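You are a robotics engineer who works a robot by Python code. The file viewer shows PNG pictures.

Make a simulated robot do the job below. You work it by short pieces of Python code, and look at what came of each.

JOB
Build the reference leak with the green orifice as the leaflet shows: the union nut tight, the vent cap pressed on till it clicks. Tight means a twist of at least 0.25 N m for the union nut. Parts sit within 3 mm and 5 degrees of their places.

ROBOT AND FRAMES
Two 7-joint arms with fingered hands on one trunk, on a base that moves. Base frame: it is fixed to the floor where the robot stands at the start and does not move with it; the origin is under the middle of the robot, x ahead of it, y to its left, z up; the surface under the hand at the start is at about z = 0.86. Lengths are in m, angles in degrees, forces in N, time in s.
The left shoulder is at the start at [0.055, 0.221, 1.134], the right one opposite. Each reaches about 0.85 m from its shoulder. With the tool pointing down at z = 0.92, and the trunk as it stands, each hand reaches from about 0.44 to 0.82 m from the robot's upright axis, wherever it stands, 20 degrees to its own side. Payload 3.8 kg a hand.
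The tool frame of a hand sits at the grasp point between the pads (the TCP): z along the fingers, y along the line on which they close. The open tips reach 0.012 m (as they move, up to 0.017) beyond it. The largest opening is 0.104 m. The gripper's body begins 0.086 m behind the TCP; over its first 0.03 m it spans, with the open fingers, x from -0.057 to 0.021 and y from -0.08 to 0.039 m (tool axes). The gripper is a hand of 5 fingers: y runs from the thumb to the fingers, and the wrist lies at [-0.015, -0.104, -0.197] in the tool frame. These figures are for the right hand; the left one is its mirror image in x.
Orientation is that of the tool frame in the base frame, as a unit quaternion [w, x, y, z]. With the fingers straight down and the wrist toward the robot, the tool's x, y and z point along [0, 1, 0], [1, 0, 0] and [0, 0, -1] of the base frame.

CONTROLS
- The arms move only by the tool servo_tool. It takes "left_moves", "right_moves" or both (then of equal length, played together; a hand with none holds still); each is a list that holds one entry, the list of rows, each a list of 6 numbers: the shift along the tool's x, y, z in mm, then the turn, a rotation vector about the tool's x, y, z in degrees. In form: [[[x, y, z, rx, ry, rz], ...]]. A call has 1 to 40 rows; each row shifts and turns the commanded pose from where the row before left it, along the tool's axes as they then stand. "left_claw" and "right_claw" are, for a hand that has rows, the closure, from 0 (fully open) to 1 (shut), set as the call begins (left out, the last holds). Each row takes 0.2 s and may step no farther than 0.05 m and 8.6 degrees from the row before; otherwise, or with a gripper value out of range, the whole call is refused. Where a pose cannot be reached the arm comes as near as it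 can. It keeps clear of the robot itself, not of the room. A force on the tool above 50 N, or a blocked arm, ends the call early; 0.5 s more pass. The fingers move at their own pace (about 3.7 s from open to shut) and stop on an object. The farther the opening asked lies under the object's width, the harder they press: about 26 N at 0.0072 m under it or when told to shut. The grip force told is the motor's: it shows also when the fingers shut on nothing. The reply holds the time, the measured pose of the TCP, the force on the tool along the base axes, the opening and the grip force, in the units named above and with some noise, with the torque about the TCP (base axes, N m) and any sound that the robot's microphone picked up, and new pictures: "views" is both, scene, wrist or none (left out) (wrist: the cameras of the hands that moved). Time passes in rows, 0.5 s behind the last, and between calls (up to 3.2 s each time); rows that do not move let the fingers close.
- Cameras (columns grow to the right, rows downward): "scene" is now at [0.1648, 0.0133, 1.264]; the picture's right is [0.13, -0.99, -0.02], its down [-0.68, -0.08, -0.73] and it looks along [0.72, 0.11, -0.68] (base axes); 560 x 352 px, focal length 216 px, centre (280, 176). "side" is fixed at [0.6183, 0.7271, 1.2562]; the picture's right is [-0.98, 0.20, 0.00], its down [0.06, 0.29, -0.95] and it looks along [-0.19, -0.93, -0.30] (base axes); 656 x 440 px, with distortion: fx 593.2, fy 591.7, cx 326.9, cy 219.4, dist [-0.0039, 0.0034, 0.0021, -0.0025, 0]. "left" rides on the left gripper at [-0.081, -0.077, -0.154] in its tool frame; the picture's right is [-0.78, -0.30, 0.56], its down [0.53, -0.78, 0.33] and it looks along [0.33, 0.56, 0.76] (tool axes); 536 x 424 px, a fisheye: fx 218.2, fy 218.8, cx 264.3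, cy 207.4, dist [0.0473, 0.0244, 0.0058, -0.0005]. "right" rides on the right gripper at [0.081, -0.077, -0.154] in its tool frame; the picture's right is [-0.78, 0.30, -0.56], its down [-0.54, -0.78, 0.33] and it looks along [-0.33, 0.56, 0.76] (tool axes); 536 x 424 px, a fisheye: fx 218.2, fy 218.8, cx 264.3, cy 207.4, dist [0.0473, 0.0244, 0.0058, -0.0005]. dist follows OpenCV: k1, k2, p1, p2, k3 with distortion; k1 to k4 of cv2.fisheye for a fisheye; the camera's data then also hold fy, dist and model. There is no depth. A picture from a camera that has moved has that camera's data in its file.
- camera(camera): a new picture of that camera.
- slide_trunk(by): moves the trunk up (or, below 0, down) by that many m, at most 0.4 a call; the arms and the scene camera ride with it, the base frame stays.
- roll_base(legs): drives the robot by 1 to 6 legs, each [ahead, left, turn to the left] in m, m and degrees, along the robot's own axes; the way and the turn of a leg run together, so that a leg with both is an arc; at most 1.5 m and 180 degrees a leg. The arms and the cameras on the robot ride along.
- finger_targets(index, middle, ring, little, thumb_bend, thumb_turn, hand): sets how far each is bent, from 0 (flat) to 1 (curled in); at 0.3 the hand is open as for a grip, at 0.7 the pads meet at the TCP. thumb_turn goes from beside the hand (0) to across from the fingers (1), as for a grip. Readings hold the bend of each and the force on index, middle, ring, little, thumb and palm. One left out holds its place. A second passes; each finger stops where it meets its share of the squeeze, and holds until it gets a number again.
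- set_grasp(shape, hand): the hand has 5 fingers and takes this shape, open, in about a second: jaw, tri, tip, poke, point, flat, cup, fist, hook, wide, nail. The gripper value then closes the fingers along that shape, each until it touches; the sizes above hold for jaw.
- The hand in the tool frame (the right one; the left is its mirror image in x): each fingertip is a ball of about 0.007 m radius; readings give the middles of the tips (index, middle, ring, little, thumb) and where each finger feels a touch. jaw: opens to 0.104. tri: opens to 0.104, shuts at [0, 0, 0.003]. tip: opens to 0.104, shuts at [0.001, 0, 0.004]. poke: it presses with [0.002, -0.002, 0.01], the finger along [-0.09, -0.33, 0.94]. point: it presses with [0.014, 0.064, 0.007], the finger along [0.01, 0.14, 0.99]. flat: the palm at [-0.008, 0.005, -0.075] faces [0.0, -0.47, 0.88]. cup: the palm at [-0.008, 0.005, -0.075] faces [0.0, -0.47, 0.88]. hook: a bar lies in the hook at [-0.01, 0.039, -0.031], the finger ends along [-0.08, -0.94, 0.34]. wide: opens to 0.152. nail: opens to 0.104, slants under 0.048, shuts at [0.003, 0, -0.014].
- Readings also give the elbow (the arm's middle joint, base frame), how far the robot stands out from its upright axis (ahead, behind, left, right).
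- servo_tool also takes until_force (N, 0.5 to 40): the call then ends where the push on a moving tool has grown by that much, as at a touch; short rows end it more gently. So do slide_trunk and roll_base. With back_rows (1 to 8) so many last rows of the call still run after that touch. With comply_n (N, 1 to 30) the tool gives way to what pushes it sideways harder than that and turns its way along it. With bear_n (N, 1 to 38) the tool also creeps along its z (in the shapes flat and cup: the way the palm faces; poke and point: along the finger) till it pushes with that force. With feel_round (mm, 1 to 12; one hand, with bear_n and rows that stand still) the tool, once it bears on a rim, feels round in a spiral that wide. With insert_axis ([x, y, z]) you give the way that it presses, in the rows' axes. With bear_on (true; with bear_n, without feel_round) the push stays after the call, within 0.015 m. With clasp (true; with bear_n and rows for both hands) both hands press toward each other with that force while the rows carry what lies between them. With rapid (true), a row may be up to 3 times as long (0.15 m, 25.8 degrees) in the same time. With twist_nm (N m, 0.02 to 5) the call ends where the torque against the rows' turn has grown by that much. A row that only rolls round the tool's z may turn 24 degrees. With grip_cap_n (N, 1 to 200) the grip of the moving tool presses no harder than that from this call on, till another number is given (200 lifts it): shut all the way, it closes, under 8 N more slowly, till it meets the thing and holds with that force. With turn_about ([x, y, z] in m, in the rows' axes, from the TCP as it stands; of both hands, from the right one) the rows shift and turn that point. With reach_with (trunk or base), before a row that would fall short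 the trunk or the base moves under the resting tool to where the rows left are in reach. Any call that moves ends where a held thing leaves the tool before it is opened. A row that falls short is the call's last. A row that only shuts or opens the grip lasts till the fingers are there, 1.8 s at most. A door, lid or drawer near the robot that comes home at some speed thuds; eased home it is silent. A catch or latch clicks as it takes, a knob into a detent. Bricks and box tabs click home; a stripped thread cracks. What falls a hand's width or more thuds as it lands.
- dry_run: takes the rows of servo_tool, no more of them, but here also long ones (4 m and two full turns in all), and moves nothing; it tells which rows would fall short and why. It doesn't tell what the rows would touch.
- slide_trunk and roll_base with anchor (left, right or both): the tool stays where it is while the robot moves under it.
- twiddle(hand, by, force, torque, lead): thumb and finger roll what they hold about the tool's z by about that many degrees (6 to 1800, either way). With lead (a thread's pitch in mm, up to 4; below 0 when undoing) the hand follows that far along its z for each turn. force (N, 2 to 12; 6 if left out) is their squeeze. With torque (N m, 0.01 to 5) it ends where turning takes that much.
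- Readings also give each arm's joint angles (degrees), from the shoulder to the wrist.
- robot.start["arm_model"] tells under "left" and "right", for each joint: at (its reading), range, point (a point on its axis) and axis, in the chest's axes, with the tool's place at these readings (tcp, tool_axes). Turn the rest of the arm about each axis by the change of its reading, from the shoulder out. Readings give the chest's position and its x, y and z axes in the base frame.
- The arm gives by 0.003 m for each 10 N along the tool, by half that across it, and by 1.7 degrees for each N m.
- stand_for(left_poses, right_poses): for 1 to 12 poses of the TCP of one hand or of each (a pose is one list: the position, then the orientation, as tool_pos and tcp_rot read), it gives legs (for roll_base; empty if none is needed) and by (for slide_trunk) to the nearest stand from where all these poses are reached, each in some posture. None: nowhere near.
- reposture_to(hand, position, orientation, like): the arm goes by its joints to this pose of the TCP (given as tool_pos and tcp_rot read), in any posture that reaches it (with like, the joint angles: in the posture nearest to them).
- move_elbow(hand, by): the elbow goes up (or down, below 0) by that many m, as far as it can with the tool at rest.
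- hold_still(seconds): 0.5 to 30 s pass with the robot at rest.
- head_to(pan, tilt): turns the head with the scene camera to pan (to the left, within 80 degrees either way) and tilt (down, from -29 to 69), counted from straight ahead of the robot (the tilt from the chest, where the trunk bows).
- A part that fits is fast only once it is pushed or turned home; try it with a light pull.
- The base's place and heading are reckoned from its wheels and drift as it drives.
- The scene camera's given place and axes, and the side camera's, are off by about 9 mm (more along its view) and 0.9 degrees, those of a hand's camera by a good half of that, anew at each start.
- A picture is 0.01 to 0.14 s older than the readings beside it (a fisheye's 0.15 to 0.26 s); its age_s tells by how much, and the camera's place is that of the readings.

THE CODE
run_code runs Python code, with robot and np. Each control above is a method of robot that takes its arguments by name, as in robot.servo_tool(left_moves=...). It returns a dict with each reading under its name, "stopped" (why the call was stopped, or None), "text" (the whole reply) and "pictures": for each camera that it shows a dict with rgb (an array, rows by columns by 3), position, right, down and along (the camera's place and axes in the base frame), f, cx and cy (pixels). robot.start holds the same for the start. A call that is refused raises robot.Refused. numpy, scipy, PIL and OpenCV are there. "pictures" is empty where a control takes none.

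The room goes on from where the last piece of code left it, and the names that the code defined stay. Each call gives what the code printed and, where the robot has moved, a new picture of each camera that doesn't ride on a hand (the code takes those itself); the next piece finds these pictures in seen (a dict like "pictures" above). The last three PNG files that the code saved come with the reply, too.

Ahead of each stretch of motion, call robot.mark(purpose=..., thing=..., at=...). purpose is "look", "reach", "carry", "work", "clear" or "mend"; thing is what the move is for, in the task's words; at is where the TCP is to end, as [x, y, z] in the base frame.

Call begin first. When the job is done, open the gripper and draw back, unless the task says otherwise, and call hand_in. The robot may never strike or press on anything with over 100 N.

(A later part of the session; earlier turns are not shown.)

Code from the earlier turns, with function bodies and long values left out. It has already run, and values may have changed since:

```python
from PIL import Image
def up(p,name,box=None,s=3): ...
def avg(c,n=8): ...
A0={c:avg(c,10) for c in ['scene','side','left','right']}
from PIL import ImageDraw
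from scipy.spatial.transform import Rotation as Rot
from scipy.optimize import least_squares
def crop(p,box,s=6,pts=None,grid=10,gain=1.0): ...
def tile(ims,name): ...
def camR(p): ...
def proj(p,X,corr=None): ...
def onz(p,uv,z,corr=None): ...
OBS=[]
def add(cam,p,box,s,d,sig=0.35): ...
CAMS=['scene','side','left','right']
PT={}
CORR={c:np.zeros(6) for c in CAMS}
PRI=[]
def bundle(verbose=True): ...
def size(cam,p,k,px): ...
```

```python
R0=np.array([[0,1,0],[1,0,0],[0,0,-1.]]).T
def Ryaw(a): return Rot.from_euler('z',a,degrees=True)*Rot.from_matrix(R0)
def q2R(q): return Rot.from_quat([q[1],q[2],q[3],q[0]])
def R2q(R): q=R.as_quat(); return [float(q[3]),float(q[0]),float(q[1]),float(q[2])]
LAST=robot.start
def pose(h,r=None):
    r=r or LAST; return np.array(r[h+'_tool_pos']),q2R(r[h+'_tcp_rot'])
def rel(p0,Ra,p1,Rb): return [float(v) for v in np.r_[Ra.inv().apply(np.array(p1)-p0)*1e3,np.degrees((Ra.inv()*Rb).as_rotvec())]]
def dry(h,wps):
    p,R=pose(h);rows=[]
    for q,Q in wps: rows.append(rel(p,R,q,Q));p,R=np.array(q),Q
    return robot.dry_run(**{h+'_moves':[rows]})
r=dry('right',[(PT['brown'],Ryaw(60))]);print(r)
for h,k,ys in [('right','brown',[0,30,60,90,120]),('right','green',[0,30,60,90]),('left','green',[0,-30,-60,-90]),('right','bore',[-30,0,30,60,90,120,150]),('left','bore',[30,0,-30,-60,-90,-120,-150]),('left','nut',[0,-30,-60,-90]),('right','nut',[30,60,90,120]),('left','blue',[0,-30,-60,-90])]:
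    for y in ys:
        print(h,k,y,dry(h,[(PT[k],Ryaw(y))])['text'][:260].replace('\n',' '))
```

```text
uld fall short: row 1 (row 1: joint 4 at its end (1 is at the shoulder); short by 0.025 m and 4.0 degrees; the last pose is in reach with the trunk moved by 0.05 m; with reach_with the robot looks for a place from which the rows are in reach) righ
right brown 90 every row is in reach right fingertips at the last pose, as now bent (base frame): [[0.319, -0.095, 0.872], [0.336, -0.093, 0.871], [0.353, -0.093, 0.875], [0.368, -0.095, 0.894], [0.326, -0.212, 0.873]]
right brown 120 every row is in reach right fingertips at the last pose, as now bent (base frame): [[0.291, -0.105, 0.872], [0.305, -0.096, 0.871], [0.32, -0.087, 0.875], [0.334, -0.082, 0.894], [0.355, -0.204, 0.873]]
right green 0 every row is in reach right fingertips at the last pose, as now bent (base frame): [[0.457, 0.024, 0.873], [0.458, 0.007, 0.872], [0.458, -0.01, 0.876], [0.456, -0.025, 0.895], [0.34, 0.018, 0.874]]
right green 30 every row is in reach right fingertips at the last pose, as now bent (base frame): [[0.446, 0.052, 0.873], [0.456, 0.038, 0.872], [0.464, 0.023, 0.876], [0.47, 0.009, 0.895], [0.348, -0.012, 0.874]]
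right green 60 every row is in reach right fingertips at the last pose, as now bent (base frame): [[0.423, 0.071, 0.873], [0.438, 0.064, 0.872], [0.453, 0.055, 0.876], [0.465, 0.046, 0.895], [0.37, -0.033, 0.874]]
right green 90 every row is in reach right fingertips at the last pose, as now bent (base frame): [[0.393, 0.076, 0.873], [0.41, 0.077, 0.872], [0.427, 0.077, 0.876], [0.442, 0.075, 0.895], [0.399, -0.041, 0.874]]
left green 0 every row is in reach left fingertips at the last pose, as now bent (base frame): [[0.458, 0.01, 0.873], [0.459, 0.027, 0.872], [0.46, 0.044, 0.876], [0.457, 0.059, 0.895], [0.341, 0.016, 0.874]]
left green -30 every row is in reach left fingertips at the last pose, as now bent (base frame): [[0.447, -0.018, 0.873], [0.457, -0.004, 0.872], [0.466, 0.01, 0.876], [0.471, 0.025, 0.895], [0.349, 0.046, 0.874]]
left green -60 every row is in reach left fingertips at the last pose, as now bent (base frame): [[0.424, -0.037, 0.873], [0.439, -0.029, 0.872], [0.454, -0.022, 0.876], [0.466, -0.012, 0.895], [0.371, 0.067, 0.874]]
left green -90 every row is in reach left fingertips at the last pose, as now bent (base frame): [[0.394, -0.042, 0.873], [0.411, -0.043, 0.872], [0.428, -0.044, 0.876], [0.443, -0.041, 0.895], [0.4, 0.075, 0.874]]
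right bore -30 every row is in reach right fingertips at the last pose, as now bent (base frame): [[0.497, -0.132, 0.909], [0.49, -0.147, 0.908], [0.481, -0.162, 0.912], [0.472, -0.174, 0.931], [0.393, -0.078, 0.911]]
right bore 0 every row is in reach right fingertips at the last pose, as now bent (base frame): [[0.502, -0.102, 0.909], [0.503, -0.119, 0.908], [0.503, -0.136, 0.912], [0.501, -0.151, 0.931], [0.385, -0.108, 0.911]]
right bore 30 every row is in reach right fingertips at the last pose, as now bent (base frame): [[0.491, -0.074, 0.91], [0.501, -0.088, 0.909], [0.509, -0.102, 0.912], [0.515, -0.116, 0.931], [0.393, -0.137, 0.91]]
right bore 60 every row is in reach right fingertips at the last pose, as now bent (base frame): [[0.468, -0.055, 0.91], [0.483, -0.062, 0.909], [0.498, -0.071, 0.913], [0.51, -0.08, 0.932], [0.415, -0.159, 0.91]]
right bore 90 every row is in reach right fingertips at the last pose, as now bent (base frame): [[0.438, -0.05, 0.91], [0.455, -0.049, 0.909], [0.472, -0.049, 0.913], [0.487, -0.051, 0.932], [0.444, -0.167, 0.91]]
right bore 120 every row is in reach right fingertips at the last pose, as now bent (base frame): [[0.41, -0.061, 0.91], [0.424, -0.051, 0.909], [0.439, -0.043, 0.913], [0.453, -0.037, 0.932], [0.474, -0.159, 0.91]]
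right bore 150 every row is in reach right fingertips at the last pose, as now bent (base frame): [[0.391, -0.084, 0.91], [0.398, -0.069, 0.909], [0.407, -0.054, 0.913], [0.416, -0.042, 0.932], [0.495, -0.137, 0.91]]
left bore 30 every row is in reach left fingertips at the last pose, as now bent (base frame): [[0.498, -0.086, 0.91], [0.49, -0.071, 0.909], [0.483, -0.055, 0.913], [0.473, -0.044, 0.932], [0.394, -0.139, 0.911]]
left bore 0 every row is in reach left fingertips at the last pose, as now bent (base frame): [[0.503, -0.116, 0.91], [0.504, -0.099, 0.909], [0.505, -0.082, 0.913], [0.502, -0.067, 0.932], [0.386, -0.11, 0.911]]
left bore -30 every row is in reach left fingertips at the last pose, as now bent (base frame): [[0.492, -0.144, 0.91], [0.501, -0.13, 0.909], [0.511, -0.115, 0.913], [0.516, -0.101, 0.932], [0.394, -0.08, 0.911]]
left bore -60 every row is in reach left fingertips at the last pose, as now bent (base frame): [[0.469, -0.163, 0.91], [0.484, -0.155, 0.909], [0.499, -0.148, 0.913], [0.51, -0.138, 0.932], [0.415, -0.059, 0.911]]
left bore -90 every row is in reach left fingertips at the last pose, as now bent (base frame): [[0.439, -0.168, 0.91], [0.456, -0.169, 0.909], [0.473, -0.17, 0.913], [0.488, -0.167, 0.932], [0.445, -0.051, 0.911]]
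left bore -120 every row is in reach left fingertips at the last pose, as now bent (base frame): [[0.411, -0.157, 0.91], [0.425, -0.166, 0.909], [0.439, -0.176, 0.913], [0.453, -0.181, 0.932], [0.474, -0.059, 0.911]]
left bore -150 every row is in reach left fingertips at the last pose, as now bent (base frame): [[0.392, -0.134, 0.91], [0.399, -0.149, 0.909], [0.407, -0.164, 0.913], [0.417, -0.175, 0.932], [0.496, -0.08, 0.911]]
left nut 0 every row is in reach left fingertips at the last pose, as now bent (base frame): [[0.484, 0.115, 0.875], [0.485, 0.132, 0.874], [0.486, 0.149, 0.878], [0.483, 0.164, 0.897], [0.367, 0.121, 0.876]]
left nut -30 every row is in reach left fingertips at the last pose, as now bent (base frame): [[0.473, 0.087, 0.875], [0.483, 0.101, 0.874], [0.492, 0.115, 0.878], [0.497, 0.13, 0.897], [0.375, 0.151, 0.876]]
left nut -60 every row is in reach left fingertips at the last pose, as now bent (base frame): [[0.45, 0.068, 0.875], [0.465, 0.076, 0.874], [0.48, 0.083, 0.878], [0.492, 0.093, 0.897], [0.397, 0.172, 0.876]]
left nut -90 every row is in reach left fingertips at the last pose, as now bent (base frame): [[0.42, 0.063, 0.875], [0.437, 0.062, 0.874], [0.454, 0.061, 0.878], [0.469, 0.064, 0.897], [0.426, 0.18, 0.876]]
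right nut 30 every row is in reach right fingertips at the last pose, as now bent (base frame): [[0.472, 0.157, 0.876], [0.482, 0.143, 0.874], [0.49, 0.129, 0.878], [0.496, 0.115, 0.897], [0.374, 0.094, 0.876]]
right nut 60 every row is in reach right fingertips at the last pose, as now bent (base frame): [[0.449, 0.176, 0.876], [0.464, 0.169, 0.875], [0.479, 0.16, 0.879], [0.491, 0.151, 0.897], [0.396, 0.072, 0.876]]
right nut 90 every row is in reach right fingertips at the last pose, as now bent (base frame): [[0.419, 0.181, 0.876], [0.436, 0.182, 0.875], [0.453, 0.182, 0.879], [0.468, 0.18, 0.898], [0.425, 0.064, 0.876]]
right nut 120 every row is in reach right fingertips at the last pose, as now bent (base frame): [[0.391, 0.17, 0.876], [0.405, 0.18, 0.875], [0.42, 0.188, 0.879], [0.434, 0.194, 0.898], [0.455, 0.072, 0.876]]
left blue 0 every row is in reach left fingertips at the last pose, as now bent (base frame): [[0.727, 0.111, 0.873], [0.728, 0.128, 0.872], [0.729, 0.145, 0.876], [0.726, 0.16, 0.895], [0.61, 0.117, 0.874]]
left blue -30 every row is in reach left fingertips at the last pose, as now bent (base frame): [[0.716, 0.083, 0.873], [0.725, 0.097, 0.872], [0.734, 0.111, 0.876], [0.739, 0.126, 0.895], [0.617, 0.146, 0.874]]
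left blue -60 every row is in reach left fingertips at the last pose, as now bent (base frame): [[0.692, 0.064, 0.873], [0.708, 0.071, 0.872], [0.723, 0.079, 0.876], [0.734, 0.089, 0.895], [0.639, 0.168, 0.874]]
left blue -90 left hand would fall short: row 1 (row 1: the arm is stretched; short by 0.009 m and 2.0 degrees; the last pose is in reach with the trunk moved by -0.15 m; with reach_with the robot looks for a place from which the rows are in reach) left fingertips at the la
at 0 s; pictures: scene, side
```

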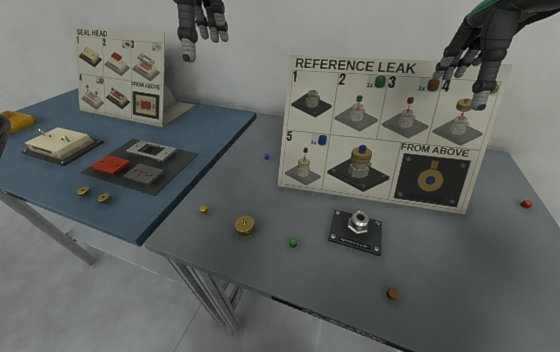

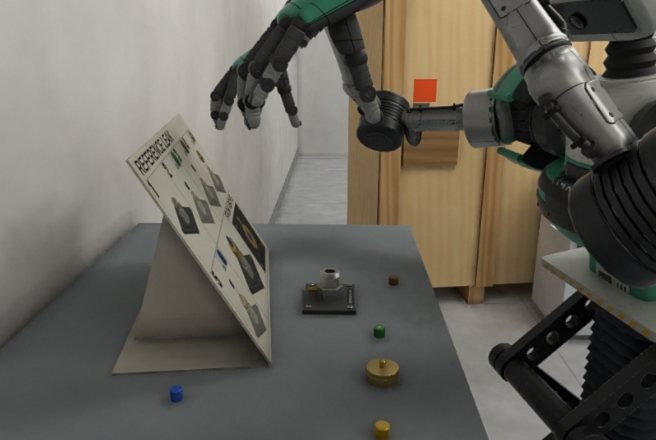

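```python
from scipy.spatial.transform import Slerp
CMD={h:pose(h) for h in('left','right')}
def show(r,h):
    p,R=pose(h,r);M=R.as_matrix()
    print('t',r['time_s'],'stopped',r['stopped'],'pos',p,'yaw %.1f'%np.degrees(np.arctan2(M[1,1],M[0,1])),'zaxis',np.round(M[:,2],3),'cmd err',np.round((p-CMD[h][0])*1e3,1))
    for k,v in r.items():
        if k.startswith(h) and k.split('_',1)[1] not in('tool_pos','tcp_rot'): print('  ',k,v)
        elif not k.startswith(('left','right')) and k not in('text','pictures','stopped','time_s','stands out','chest axes','head pan, tilt','trunk travel left (down, up)'): print('  ',k,v)
def mkrows(h,ps,Rs):
    p,R=CMD[h];rows=[]
    for q,Q in zip(ps,Rs): rows.append(rel(p,R,q,Q));p,R=np.array(q),Q
    return rows
def plan(h,goal,R1=None,via=(),v=0.15,w=30,nmin=2):
    p0,Ra=CMD[h];R1=Ra if R1 is None else R1
    C=np.array([p0,*via,goal],float)
    for _ in range(4 if len(via) else 0): # round the corners
        N=[C[0]]
        for a,b in zip(C[:-1],C[1:]): N+=[.75*a+.25*b,.25*a+.75*b]
        C=np.array(N+[C[-1]])
    L=np.r_[0,np.cumsum(np.linalg.norm(np.diff(C,axis=0),axis=1))];ang=np.degrees((Ra.inv()*R1).magnitude())
    n=int(min(40,max(nmin,np.ceil(max(L[-1]/v,ang/w)/.2))))
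    k=max(1,min(4,n//3));wt=np.minimum(1,np.minimum(np.arange(1,n+1),np.arange(n,0,-1))/(k+.5));s=np.cumsum(wt)/wt.sum();s=np.clip(s,0,1)
    ps=np.stack([np.interp(s*L[-1],L,C[:,i]) for i in range(3)],1)
    Rs=Slerp([0,1],Rot.concatenate([Ra,R1]))(s)
    return ps,[Rs[i] for i in range(n)]
def run(h,ps,Rs,claw=None,still=0,quiet=False,**kw):
    global LAST
    rows=mkrows(h,ps,Rs)+[[0.]*6]*still
    a={h+'_moves':[rows]}
    if claw is not None:a[h+'_claw']=float(claw)
    r=robot.servo_tool(**a,**kw);LAST=r
    if len(ps): CMD[h]=(np.array(ps[-1]),Rs[-1])
    if not quiet: show(r,h)
    if r['stopped'] or 'bear_n' in kw or 'comply_n' in kw: CMD[h]=pose(h,r); print(r['text'][:500] if r['stopped'] else '')
    return r
def go(h,goal,R1=None,via=(),v=0.15,w=28,nmin=2,**kw):
    ps,Rs=plan(h,goal,R1,via,v,w,nmin);return run(h,ps,Rs,**kw)
def cl(wd): return 1-wd/0.104
g=np.r_[PT['green'][:2],0.905]
robot.mark(purpose='reach',thing='green orifice',at=[float(x) for x in g])
LAST=robot.set_grasp(shape='tip',hand='right');show(LAST,'right')
r=go('right',g,Ryaw(30),via=[g+[0.01,-0.015,0.07]],claw=cl(0.034),v=0.12)
A1={c:avg(c,8) for c in CAMS};S1=r
crop(A1['right'],(100,150,400,400),4,gain=1.5).save('a.png')
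tile([crop(A1['side'],(340,270,420,350),8,gain=1.5),crop(A1['scene'],(260,190,340,270),8,gain=1.5)],'b.png')
crop(A1['left'],(400,240,490,330),8,gain=1.5).save('c.png')
```

```text
t 0.9 stopped None pos [ 0.5403 -0.2139  1.1261] yaw -0.2 zaxis [-0.    -0.003 -1.   ] cmd err [-0.1 -0.1  0. ]
   right_force [0.6, -0.1, 0.3]
   right_wrist_torque [-0.03, -0.01, -0.01]
   right_gripper_width 0.103
   right_finger_force 0.1
   right_shape tip
   right_bend [0.31, 0.9, 0.92, 0.92, 0.3, 0.97]
   right_finger forces [0.0, 0.0, 0.1, 0.1, 0.1, 0.0]
   right_fingertips [[0.001, 0.0589, 0.0032], [-0.0098, -0.0042, -0.042], [-0.0245, -0.0073, -0.0503], [-0.0366, -0.0088, -0.0548], [0.0001, -0.0598, 0.0026]]
   right_joint angles [83.6, 43.0, -36.7, 104.8, 57.1, -108.1, 38.9]
   right_elbow [0.276, -0.4068, 1.097]
   robot x, y, heading [-0.0002, 0.0014, -0.1]
   chest position [0.0157, 0.0005, 1.1401]
t 4.3 stopped None pos [0.3989 0.0189 0.9057] yaw 30.0 zaxis [-0.005  0.003 -1.   ] cmd err [-1.   2.3  0.7]
   right_force [0.6, -0.7, 0.2]
   right_wrist_torque [0.03, 0.01, 0.02]
   right_gripper_width 0.0336
   right_finger_force 0.0
   right_shape tip
   right_bend [0.56, 0.93, 0.95, 0.96, 0.57, 1.0]
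   right_finger forces [0.0, 0.0, 0.1, 0.0, 0.0, 0.0]
   right_fingertips [[0.0002, 0.0239, 0.0045], [-0.0092, -0.0038, -0.048], [-0.0244, -0.0075, -0.0548], [-0.0357, -0.0079, -0.0621], [0.0002, -0.0244, 0.003]]
   right_joint angles [65.6, 33.3, -66.5, 130.4, 40.1, -88.1, 53.0]
   right_elbow [0.2759, -0.3585, 1.0001]
Traceback (most recent call last):
  File "code6", line 43, in <module>
    r=go('right',g,Ryaw(30),via=[g+[0.01,-0.015,0.07]],claw=cl(0.034),v=0.12)
  File "code6", line 38, in go
    ps,Rs=plan(h,goal,R1,via,v,w,nmin);return run(h,ps,Rs,**kw)
                                              ~~~^^^^^^^^^^^^^^
  File "code6", line 34, in run
    if not quiet: show(r,h)
                  ~~~~^^^^^
  File "code6", line 8, in show
    if k.startswith(h) and k.split('_',1)[1] not in('tool_pos','tcp_rot'): print('  ',k,v)
                           ~~~~~~~~~~~~~~^^^
IndexError: list index out of range
at 4 s; pictures: scene, side
```

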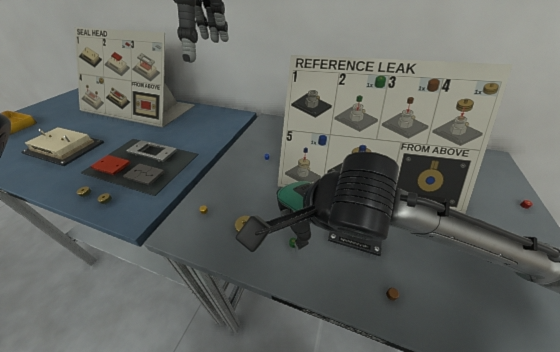

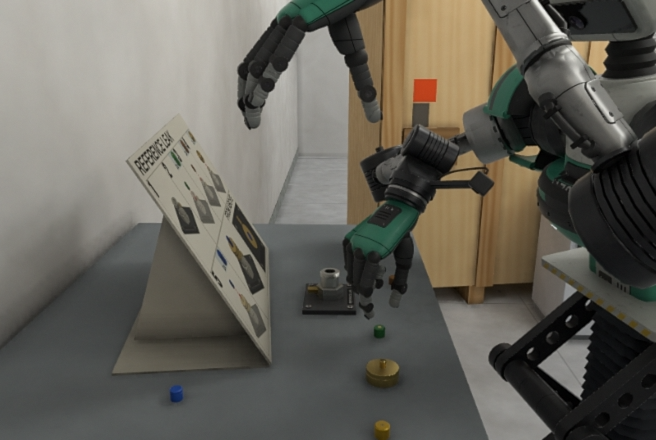

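```python
def show(r,h):
    p,R=pose(h,r);M=R.as_matrix()
    print('t',r['time_s'],'stopped',r['stopped'],'pos',p,'yaw %.1f'%np.degrees(np.arctan2(M[1,1],M[0,1])),'zaxis',np.round(M[:,2],3),'cmd err',np.round((p-CMD[h][0])*1e3,1))
    for k,v in r.items():
        if k.startswith(h) and k[len(h)+1:] not in('tool_pos','tcp_rot','shape','bend'): print('  ',k,v)
        elif not k.startswith(('left','right')) and k not in('text','pictures','stopped','time_s','stands out','chest axes','head pan, tilt','trunk travel left (down, up)'): print('  ',k,v)
show(LAST,'right')
r=robot.camera(camera='right');print(r.keys());print(r['text'])
A1={c:avg(c,8) for c in CAMS};S1=LAST
crop(A1['right'],(130,130,430,400),4,gain=1.5,pts=proj(A1['right'],[PT['green'],PT['bore'],PT['nut']],CORR['right'])).save('a.png')
def tips(r,h): p,R=pose(h,r);return p+R.apply(r[h+'_fingertips'])
T=tips(S1,'right')[[0,4]]
tile([crop(A1['side'],(340,270,420,350),8,gain=1.5,pts=proj(A1['side'],T,CORR['side'])),crop(A1['scene'],(260,190,340,270),8,gain=1.5,pts=proj(A1['scene'],T,CORR['scene']))],'b.png')
up(A1['right'],'c.png',None,2)
print(A1['right']['position'],pose('right')[1].inv().apply(A1['right']['position']-pose('right')[0]),pose('right',robot.start)[1].inv().apply(A0['right']['position']-pose('right',robot.start)[0]))
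```

```text
t 4.3 stopped None pos [0.3989 0.0189 0.9057] yaw 30.0 zaxis [-0.005  0.003 -1.   ] cmd err [-1.   2.3  0.7]
   right_force [0.6, -0.7, 0.2]
   right_wrist_torque [0.03, 0.01, 0.02]
   right_gripper_width 0.0336
   right_finger_force 0.0
   right_finger forces [0.0, 0.0, 0.1, 0.0, 0.0, 0.0]
   right_fingertips [[0.0002, 0.0239, 0.0045], [-0.0092, -0.0038, -0.048], [-0.0244, -0.0075, -0.0548], [-0.0357, -0.0079, -0.0621], [0.0002, -0.0244, 0.003]]
   right_joint angles [65.6, 33.3, -66.5, 130.4, 40.1, -88.1, 53.0]
   right_elbow [0.2759, -0.3585, 1.0001]
   right joints allow a turn about the tool's z of [110.0, -220.0]
   robot x, y, heading [-0.0002, 0.0014, -0.1]
   chest position [0.0157, 0.0005, 1.1402]
dict_keys(['stopped', 'text', 'taken', 'pictures'])
taken
[0.2928 0.0502 1.062 ] [ 0.08096515 -0.07670528 -0.15565197] [ 0.0807456  -0.07622934 -0.15532934]
at 4 s; pictures: a.png, b.png, c.png
```

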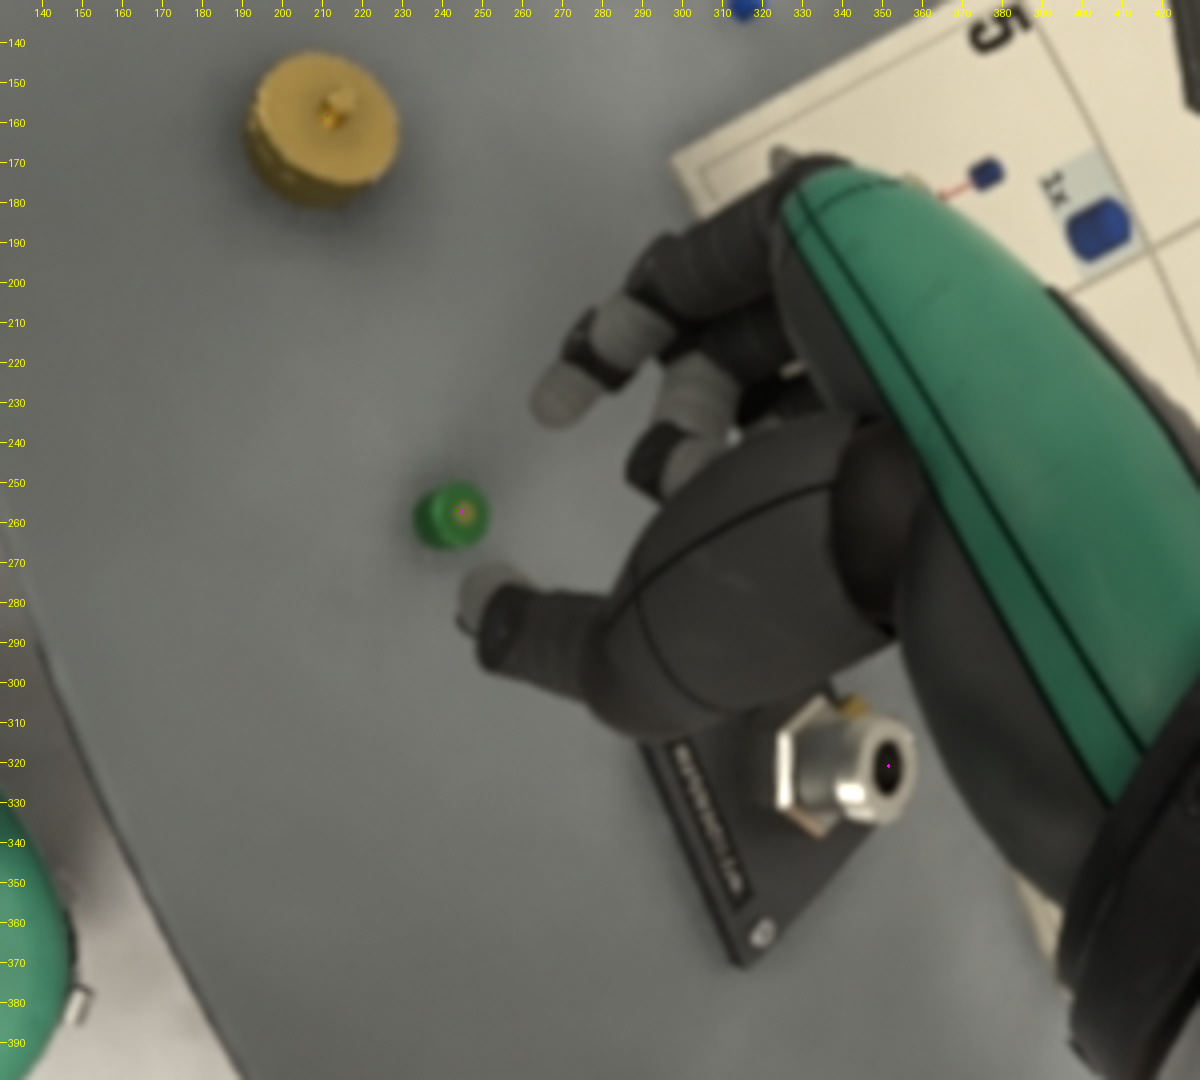

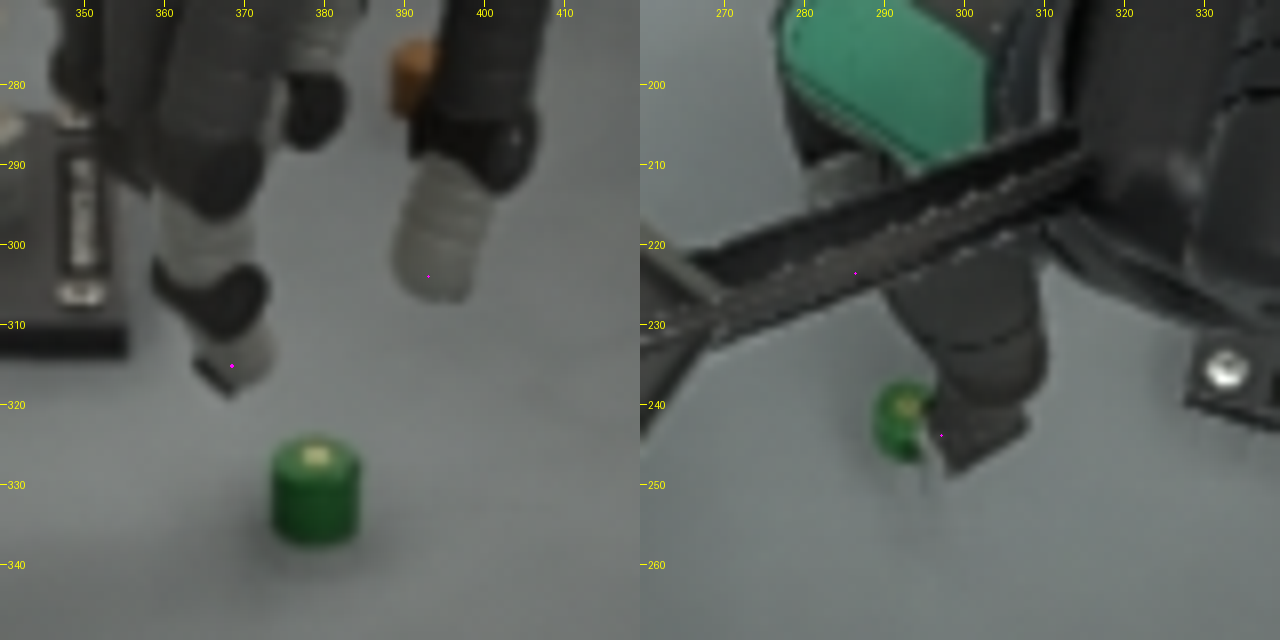

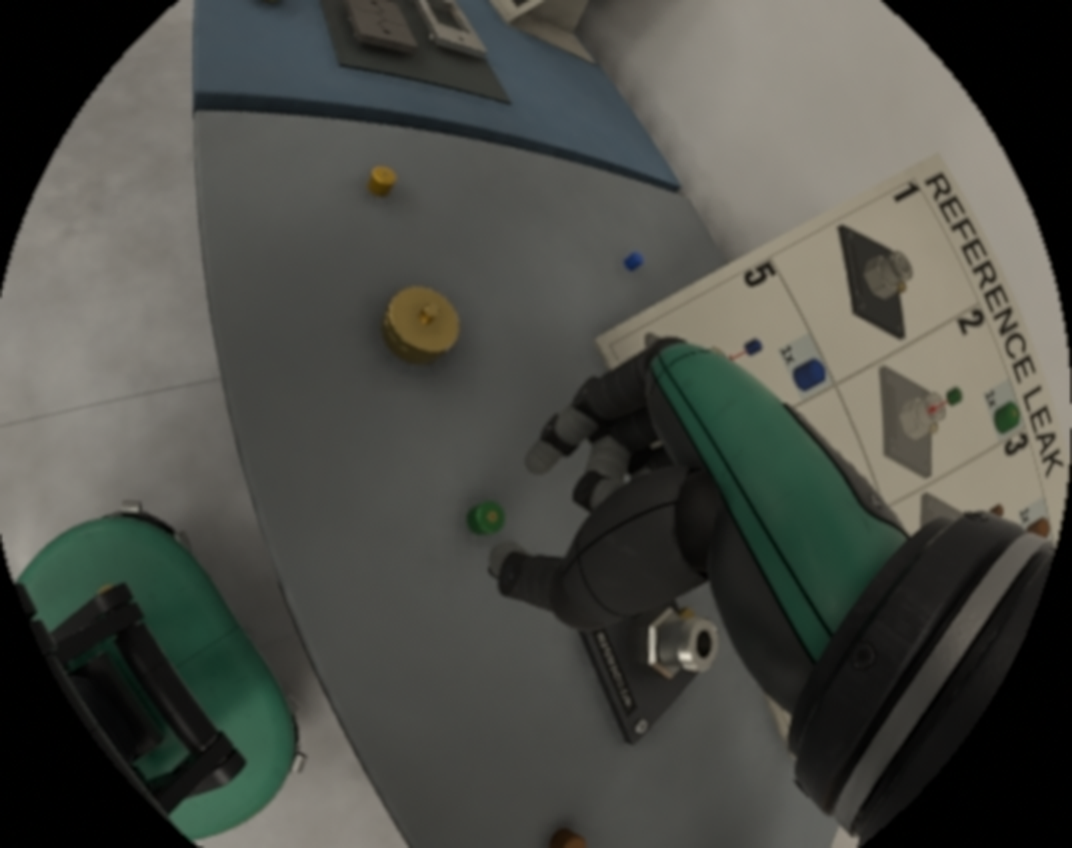

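```python
OBS[:]=[o for o in OBS if not(o[2]=='BR' and o[0]=='right')]
add('right',A1['right'],(130,130),4,dict(green=(464,513),bore=(888,768),nut=(328,118),NR=(763,934)))
add('right',A1['right'],(130,130),4,dict(BL=(669,160)),.6)
add('right',A1['right'],(0,0),2,dict(TL=(941,153)),1)
bundle()
def circ(c,r,ax=(0,0,1),n=24):
    ax=np.array(ax,float);ax/=np.linalg.norm(ax);u=np.cross(ax,[0,1,0]);u/=np.linalg.norm(u);v=np.cross(ax,u);t=np.arange(n)*2*np.pi/n
    return np.array(c)+r*(np.outer(np.cos(t),u)+np.outer(np.sin(t),v))
def cyl(top,r,h,ax=(0,0,1),n=24):
    ax=np.array(ax,float);return np.r_[circ(top,r,ax,n),circ(np.array(top)-h*ax,r,ax,n)]
def view(c,p,X,half=15,s=14,pts=None,gain=1.6):
    u=np.round(proj(p,X,CORR[c])[0]).astype(int)
    return crop(p,(int(u[0]-half),int(u[1]-half),int(u[0]+half),int(u[1]+half)),s,None if pts is None else proj(p,pts,CORR[c]),grid=5 if half<22 else 10,gain=gain)
D=dict(green=(.0077,.014),brown=(.0078,.013),yellow=(.0077,.014),blue=(.0072,.014))
tile([view('side',A0['side'],PT[k]-[0,0,.007],12,16,cyl(PT[k],*D[k])) for k in D],'a.png')
tile([view('right',A1['right'],PT[k]-[0,0,.007],14,16,cyl(PT[k],*D[k])) for k in ['green','yellow','blue']],'b.png')
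tile([view('right',A1['right'],T.mean(0),40,10,np.r_[T,circ(T[0],.007,T[0]-A1['right']['position']),circ(T[1],.007,T[1]-A1['right']['position'])]),view('right',A1['right'],PT['bore'],20,16,np.r_[circ(PT['bore'],.0085),circ(PT['bore'],.015)])],'c.png')
```

```text
scene [ 8.9 -0.8 11.9] [-0.11 -0.26 -0.03] [2.4 2.6 2. ]
side [ 2.7 -1.2 -2.2] [-0.3   0.34  0.11] [3.  2.7 3.5]
left [-2.1  4.1 -0.8] [ 0.01  0.11 -0.7 ] [1.8 1.8 2.2]
right [ 1.2 -1.9  2.9] [-0.02 -0.38  0.03] [1.5 1.5 2. ]
BL [0.5561 0.0701 0.8657] [2.1 1.8 2.5]
BR [ 0.5168 -0.3534  0.8658] [2.3 2.7 2.6]
FL [ 0.4849 -0.0752  0.8707] [1.8 1.6 2.4]
FR [ 0.466  -0.156   0.8707] [1.8 1.5 2.4]
NL [ 0.4237 -0.0619  0.8706] [1.7 1.5 2.4]
NR [ 0.4057 -0.1429  0.8707] [1.6 1.4 2.4]
TL [0.7066 0.0541 1.1287] [2.4 2.  2.2]
TR [ 0.667  -0.3722  1.1287] [ 2.8 18.3  2.5]
blue [0.6694 0.1171 0.8747] [2.3 2.2 2.5]
bore [ 0.4453 -0.1093  0.9113] [1.7 1.4 2.4]
brown [ 0.3265 -0.1542  0.8729] [1.5 1.3 2.6]
green [0.4009 0.0167 0.8745] [1.7 1.5 2.3]
nut [0.4269 0.1218 0.8764] [1.8 1.7 2.3]
yellow [0.458  0.2264 0.8745] [2.  2.  2.3]
rms 0.42514022980039995 []
at 4 s; pictures: a.png, b.png, c.png
```

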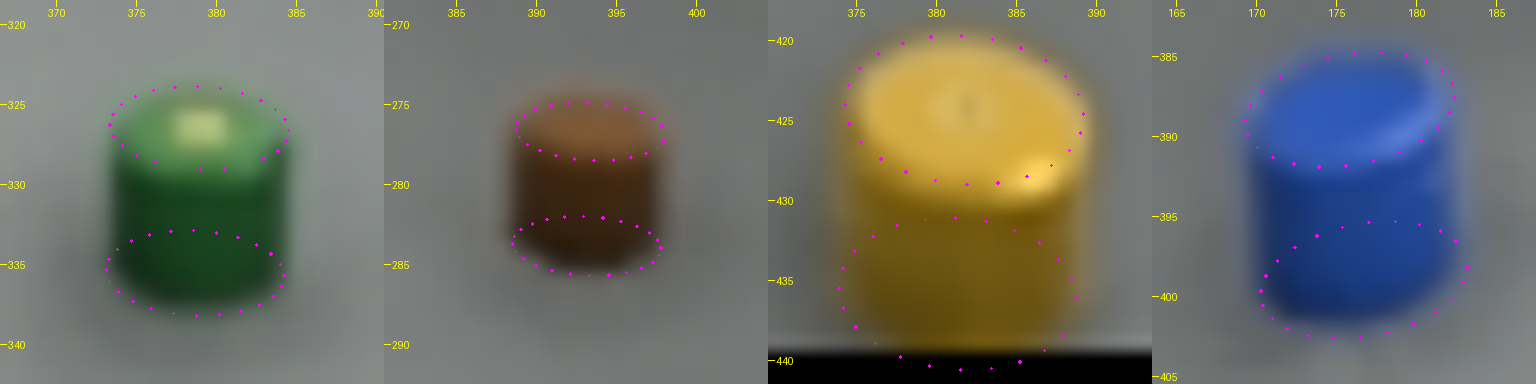

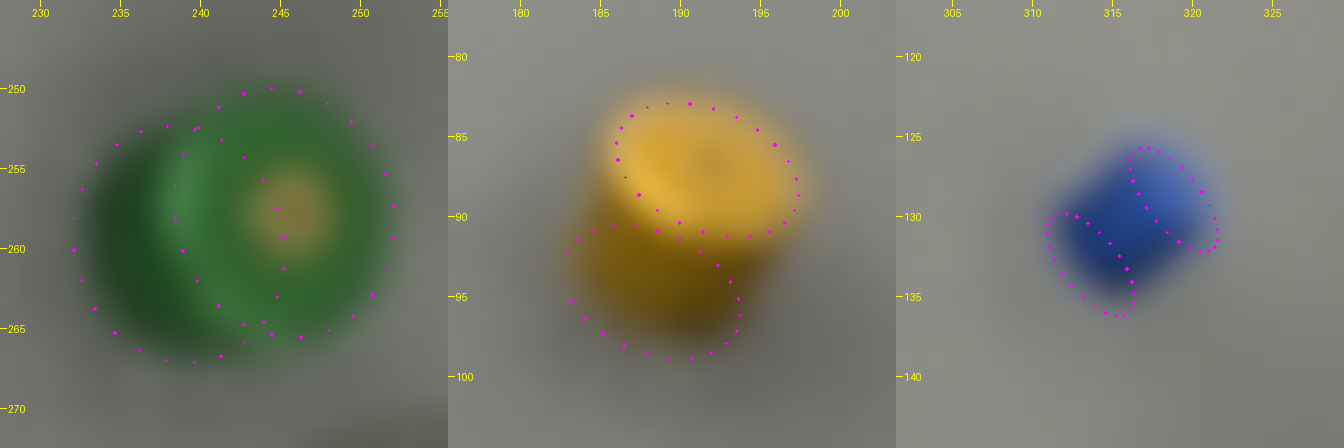

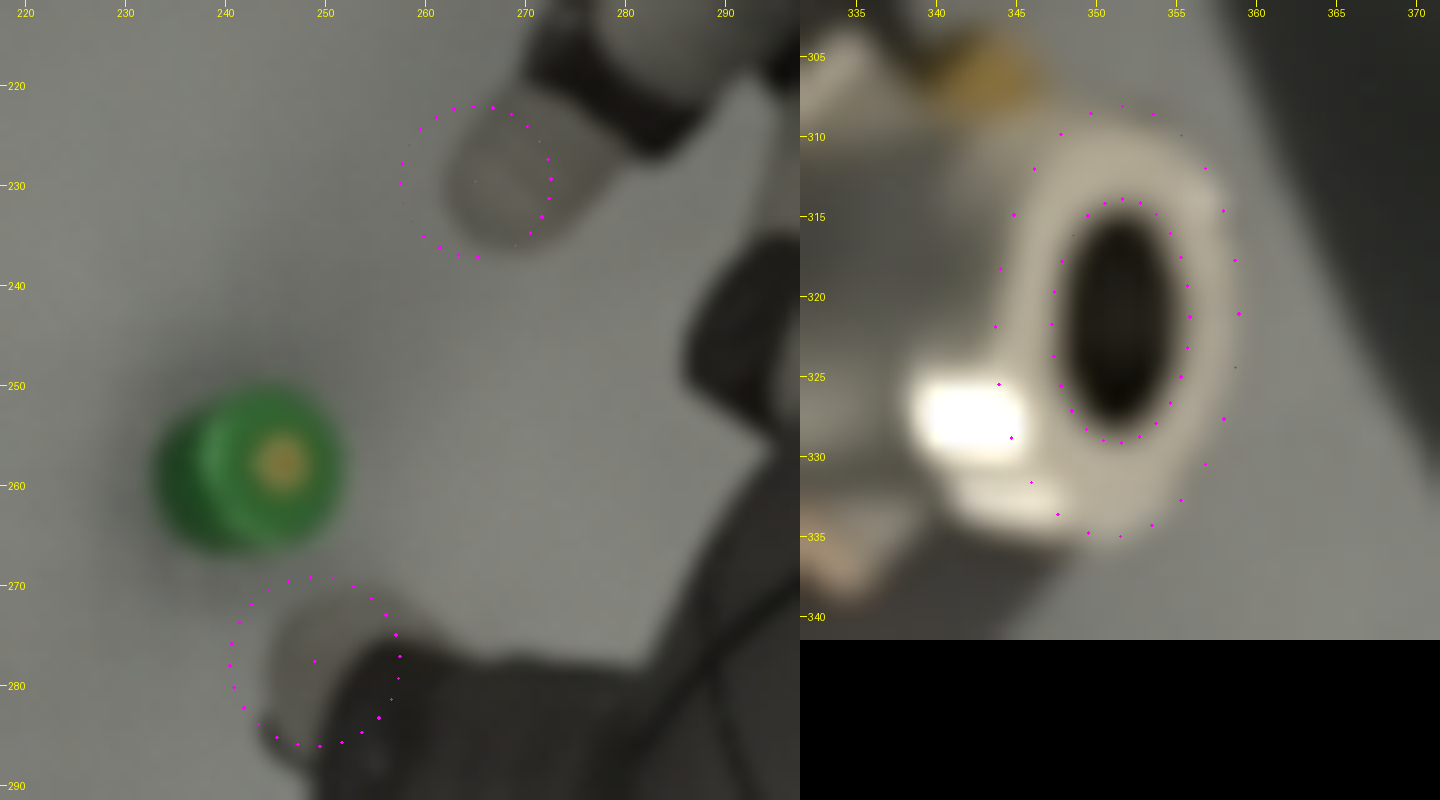

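```python
def tipview(c,p,Ts,half=14,s=13):
    return [view(c,p,t,half,s,np.r_[[t],circ(t,.007,t-p['position'])],gain=2.0) for t in Ts]
def grid(rows,name):
    W=max(sum(i.width for i in r) for r in rows);H=sum(max(i.height for i in r) for r in rows);o=Image.new('RGB',(W,H));y=0
    for r in rows:
        x=0
        for i in r:o.paste(i,(x,y));x+=i.width
        y+=max(i.height for i in r)
    o.save(name)
TL0=tips(robot.start,'left')[[0,4]];TR0=tips(robot.start,'right')[[0,4]]
grid([tipview('side',A1['side'],T)+tipview('left',A1['left'],T),tipview('side',A0['side'],TR0)+tipview('side',A0['side'],TL0)],'a.png')
grid([tipview('scene',A0['scene'],TR0)+tipview('scene',A0['scene'],TL0),tipview('right',A0['right'],TR0)+tipview('left',A0['left'],TL0)],'b.png')
```

```text
at 4 s; pictures: a.png, b.png
```

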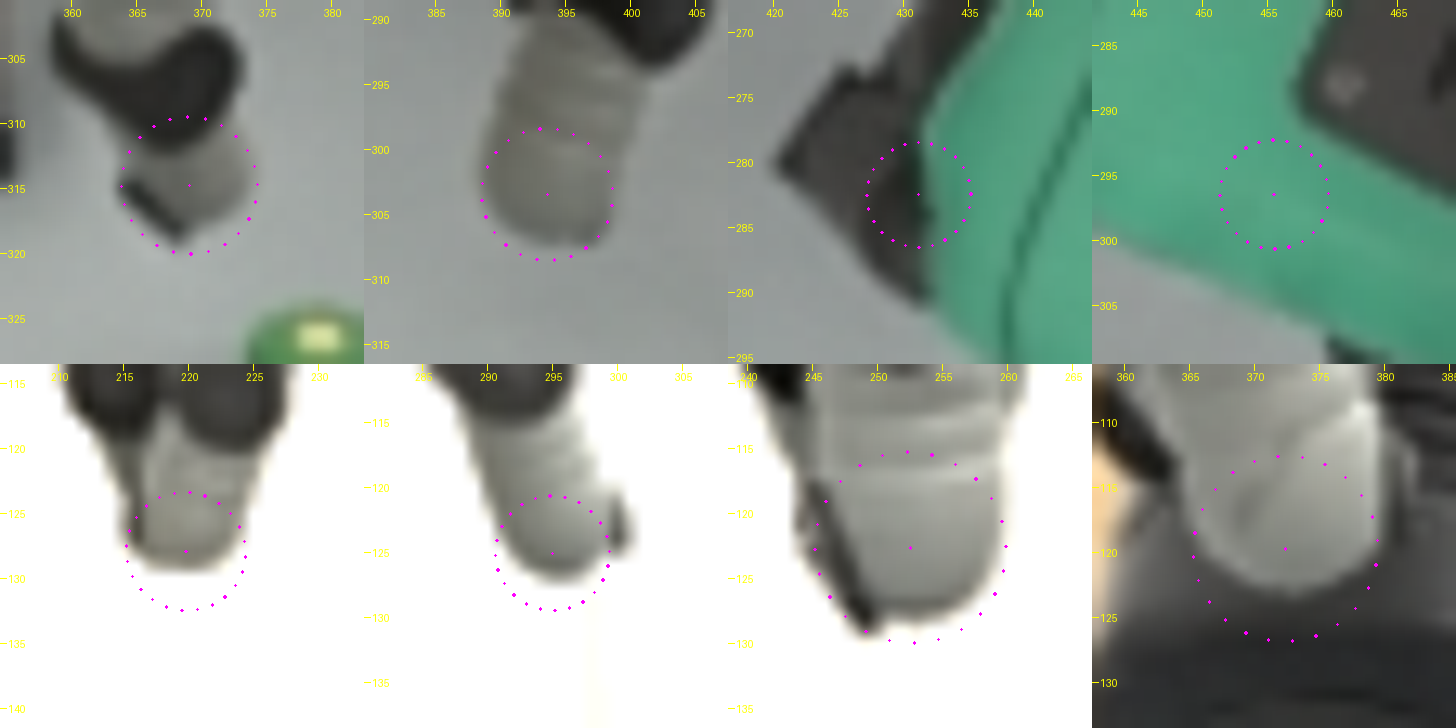

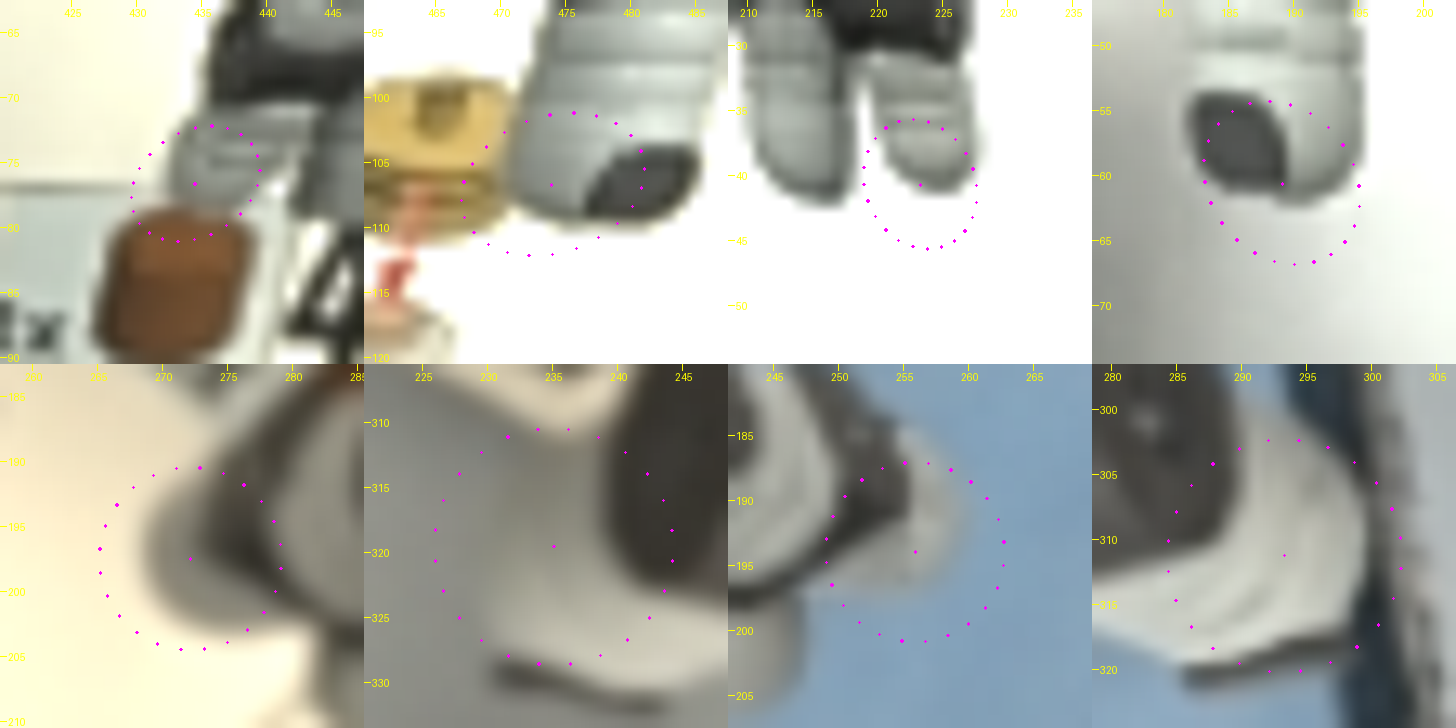

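```python
def tri(obs):
    s=least_squares(lambda X:np.concatenate([proj(p,X,CORR[c])[0]-uv for c,p,uv in obs]),[0.42,0,0.9],x_scale=.01);return s.x,np.round(s.fun,2)
p,R=pose('right',S1)
for a,b,t in [((269.0,229.8),(368.8,313.6),T[0]),((252.7,278.3),(393.5,302.2),T[1])]:
    X,e=tri([('right',A1['right'],a),('side',A1['side'],b)]);print(X,e,'tool',np.round(R.inv().apply(X-p)*1e3,1),'diff base',np.round((X-t)*1e3,1))
```

```text
[0.42069787 0.02945225 0.90337615] [-0.82  0.04 -0.88 -0.79] tool [-1.8 24.2  2.2] diff base [ 1.2 -1.6  2.2]
[0.37854836 0.00535437 0.90497156] [-0.59  0.04 -0.8  -0.6 ] tool [ -1.6 -24.4   0.8] diff base [ 0.9 -1.5  2.2]
at 4 s; pictures: none, as the robot has not moved
```

```python
for a,b,t in [((269.0,229.8),(368.8,313.6),T[0]),((252.7,278.3),(393.5,302.2),T[1])]:
    OBS.append(('right',A1['right'],t+[0,0,.002],np.array(a),1.0));OBS.append(('side',A1['side'],t+[0,0,.002],np.array(b),1.0))
bundle()
def goto(h,goal,R1=None,**kw):
    # goal in measured coordinates: allow for the standing offset between commanded and measured place
    CMD[h]=(pose(h)[0],CMD[h][1]);return go(h,goal,R1,**kw)
g=np.r_[PT['green'][:2],PT['green'][2]-0.0012];print(g)
robot.mark(purpose='reach',thing='green orifice',at=[float(x) for x in g])
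r=goto('right',g,via=[np.r_[g[:2],0.89]],v=0.025,until_force=4)
A2={c:avg(c,8) for c in ['side','right']};S2=LAST
T2=tips(S2,'right')[[0,4]]
tile([view(c,A2[c],PT['green']-[0,0,.005],h,s,np.r_[T2,cyl(PT['green'],.0077,.013)],gain=2) for c,h,s in[('side',24,14),('right',34,10)]],'a.png')
```

```text
scene [ 8.1 -0.4 12. ] [-0.05 -0.18  0.02] [2.3 2.3 1.3]
side [ 3.8 -0.7 -3.2] [-0.28  0.37  0.27] [2.5 2.  2.4]
left [-2.4  5.  -0.3] [ 0.12  0.13 -0.68] [1.5 1.7 1.6]
right [-0.1 -2.6  2.9] [ 0.01 -0.31  0.13] [0.6 0.8 1. ]
BL [0.5552 0.0715 0.865 ] [1.  1.  1.2]
BR [ 0.5166 -0.3519  0.865 ] [1.6 2.4 1.5]
FL [ 0.4842 -0.0738  0.8702] [0.8 0.8 1. ]
FR [ 0.4655 -0.1546  0.8702] [0.8 0.8 1. ]
NL [ 0.423  -0.0606  0.8701] [0.7 0.8 1. ]
NR [ 0.4051 -0.1417  0.8702] [0.7 0.7 1. ]
TL [0.7063 0.0558 1.1277] [1.5 1.2 1.4]
TR [ 0.6673 -0.3689  1.1277] [ 2.1 18.   1.7]
blue [0.6685 0.1187 0.8739] [1.2 1.3 1.4]
bore [ 0.4448 -0.108   0.9107] [0.7 0.7 1. ]
brown [ 0.326  -0.153   0.8727] [0.7 0.8 1.2]
green [0.4    0.0179 0.8741] [0.7 0.7 0.9]
nut [0.4259 0.1229 0.8759] [0.8 0.8 0.9]
yellow [0.4569 0.2276 0.8741] [1.  1.  0.9]
rms 0.4447169908254105 []
[0.40002216 0.01793523 0.87291115]
t 6.3 stopped None pos [0.4003 0.0177 0.8724] yaw 30.0 zaxis [-0.005  0.003 -1.   ] cmd err [ 0.3 -0.2 -0.5]
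   right_force [0.4, 0.1, -1.0]
   right_wrist_torque [0.02, 0.01, 0.0]
   right_gripper_width 0.0336
   right_finger_force 0.1
   right_finger forces [0.1, 0.0, 0.1, 0.0, 0.0, 0.1]
   right_fingertips [[0.0002, 0.0239, 0.0045], [-0.0092, -0.0038, -0.048], [-0.0244, -0.0075, -0.0548], [-0.0357, -0.0079, -0.0621], [0.0002, -0.0244, 0.003]]
   right_joint angles [62.2, 34.6, -69.4, 129.2, 35.4, -84.0, 52.7]
   right_elbow [0.2669, -0.3666, 0.9907]
   right joints allow a turn about the tool's z of [110.0, -220.0]
   robot x, y, heading [-0.0002, 0.0014, -0.1]
   chest position [0.0156, 0.0004, 1.1402]
at 6 s; pictures: scene, side, a.png
```

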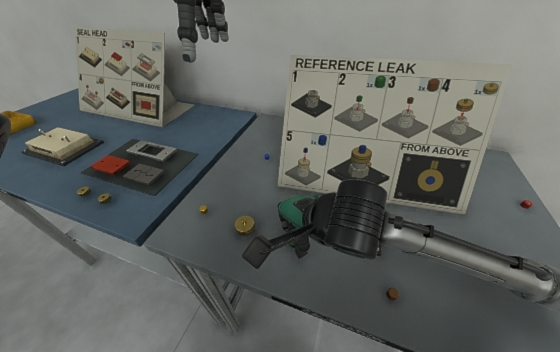

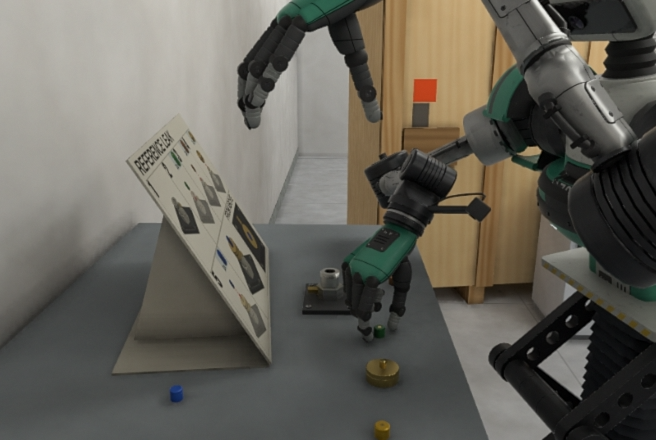

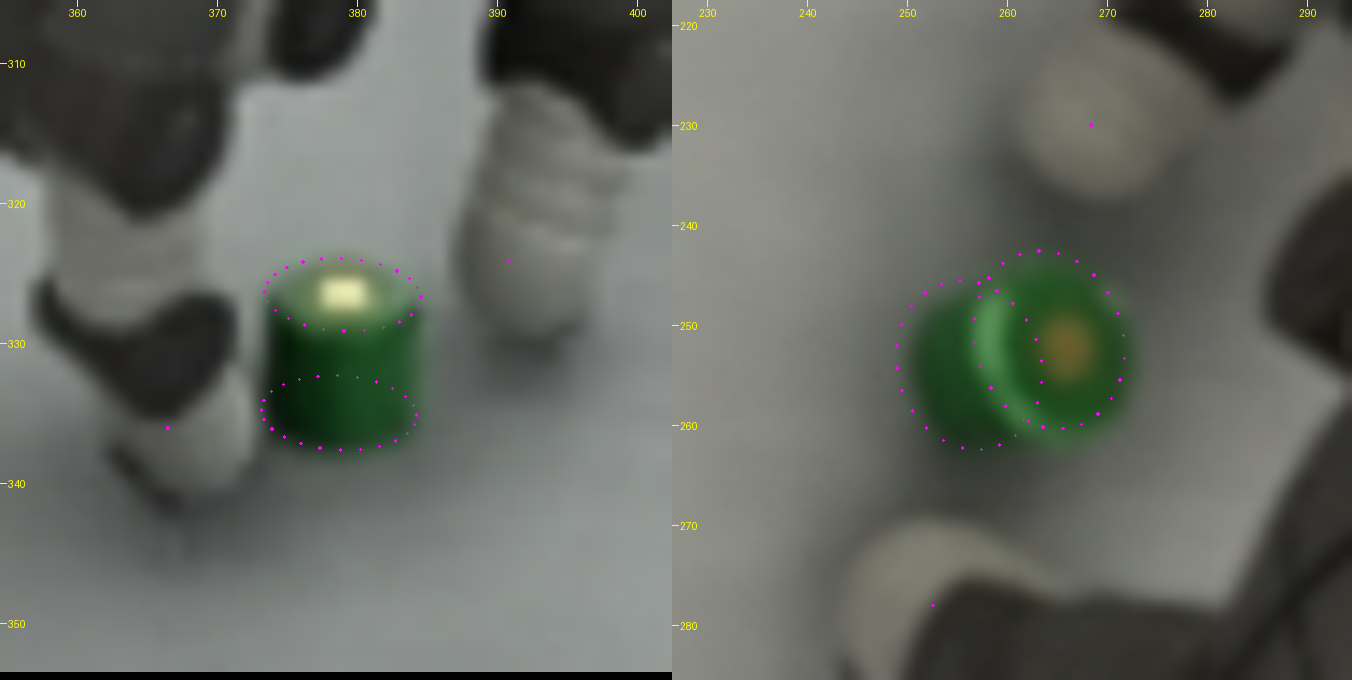

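```python
A2b={c:avg(c,8) for c in ['side','right']}
print(A2['right']['position'],A2b['right']['position'],A2['right']['along'],A2b['right']['along'],A1['right']['along'],A2['right']['right'],A2b['right']['right'])
for i in range(3):
    q=robot.camera(camera='right')['pictures']['right'];print(q['position'],q['along'],q['age_s'])
tile([view(c,A2b[c],PT['green']-[0,0,.005],h,s,np.r_[T2,[PT['green']],cyl(PT['green'],.0077,.013)],gain=2) for c,h,s in[('side',24,14),('right',34,10)]],'a.png')
tile([view('right',A2b['right'],PT[k],16,12,[PT[k]]) for k in['bore','nut','NR','BL']],'b.png')
```

```text
[0.2934 0.049  1.0278] [0.2934 0.049  1.0278] [ 0.6442 -0.0051 -0.7648] [ 0.6442 -0.0051 -0.7648] [ 0.6451 -0.0079 -0.764 ] [ 0.648  -0.5275  0.5495] [ 0.648  -0.5275  0.5495]
[0.2934 0.049  1.0278] [ 0.6442 -0.0051 -0.7648] 0.204
[0.2934 0.049  1.0278] [ 0.6442 -0.0051 -0.7648] 0.204
[0.2934 0.049  1.0278] [ 0.6442 -0.0051 -0.7648] 0.204
at 6 s; pictures: a.png, b.png
```

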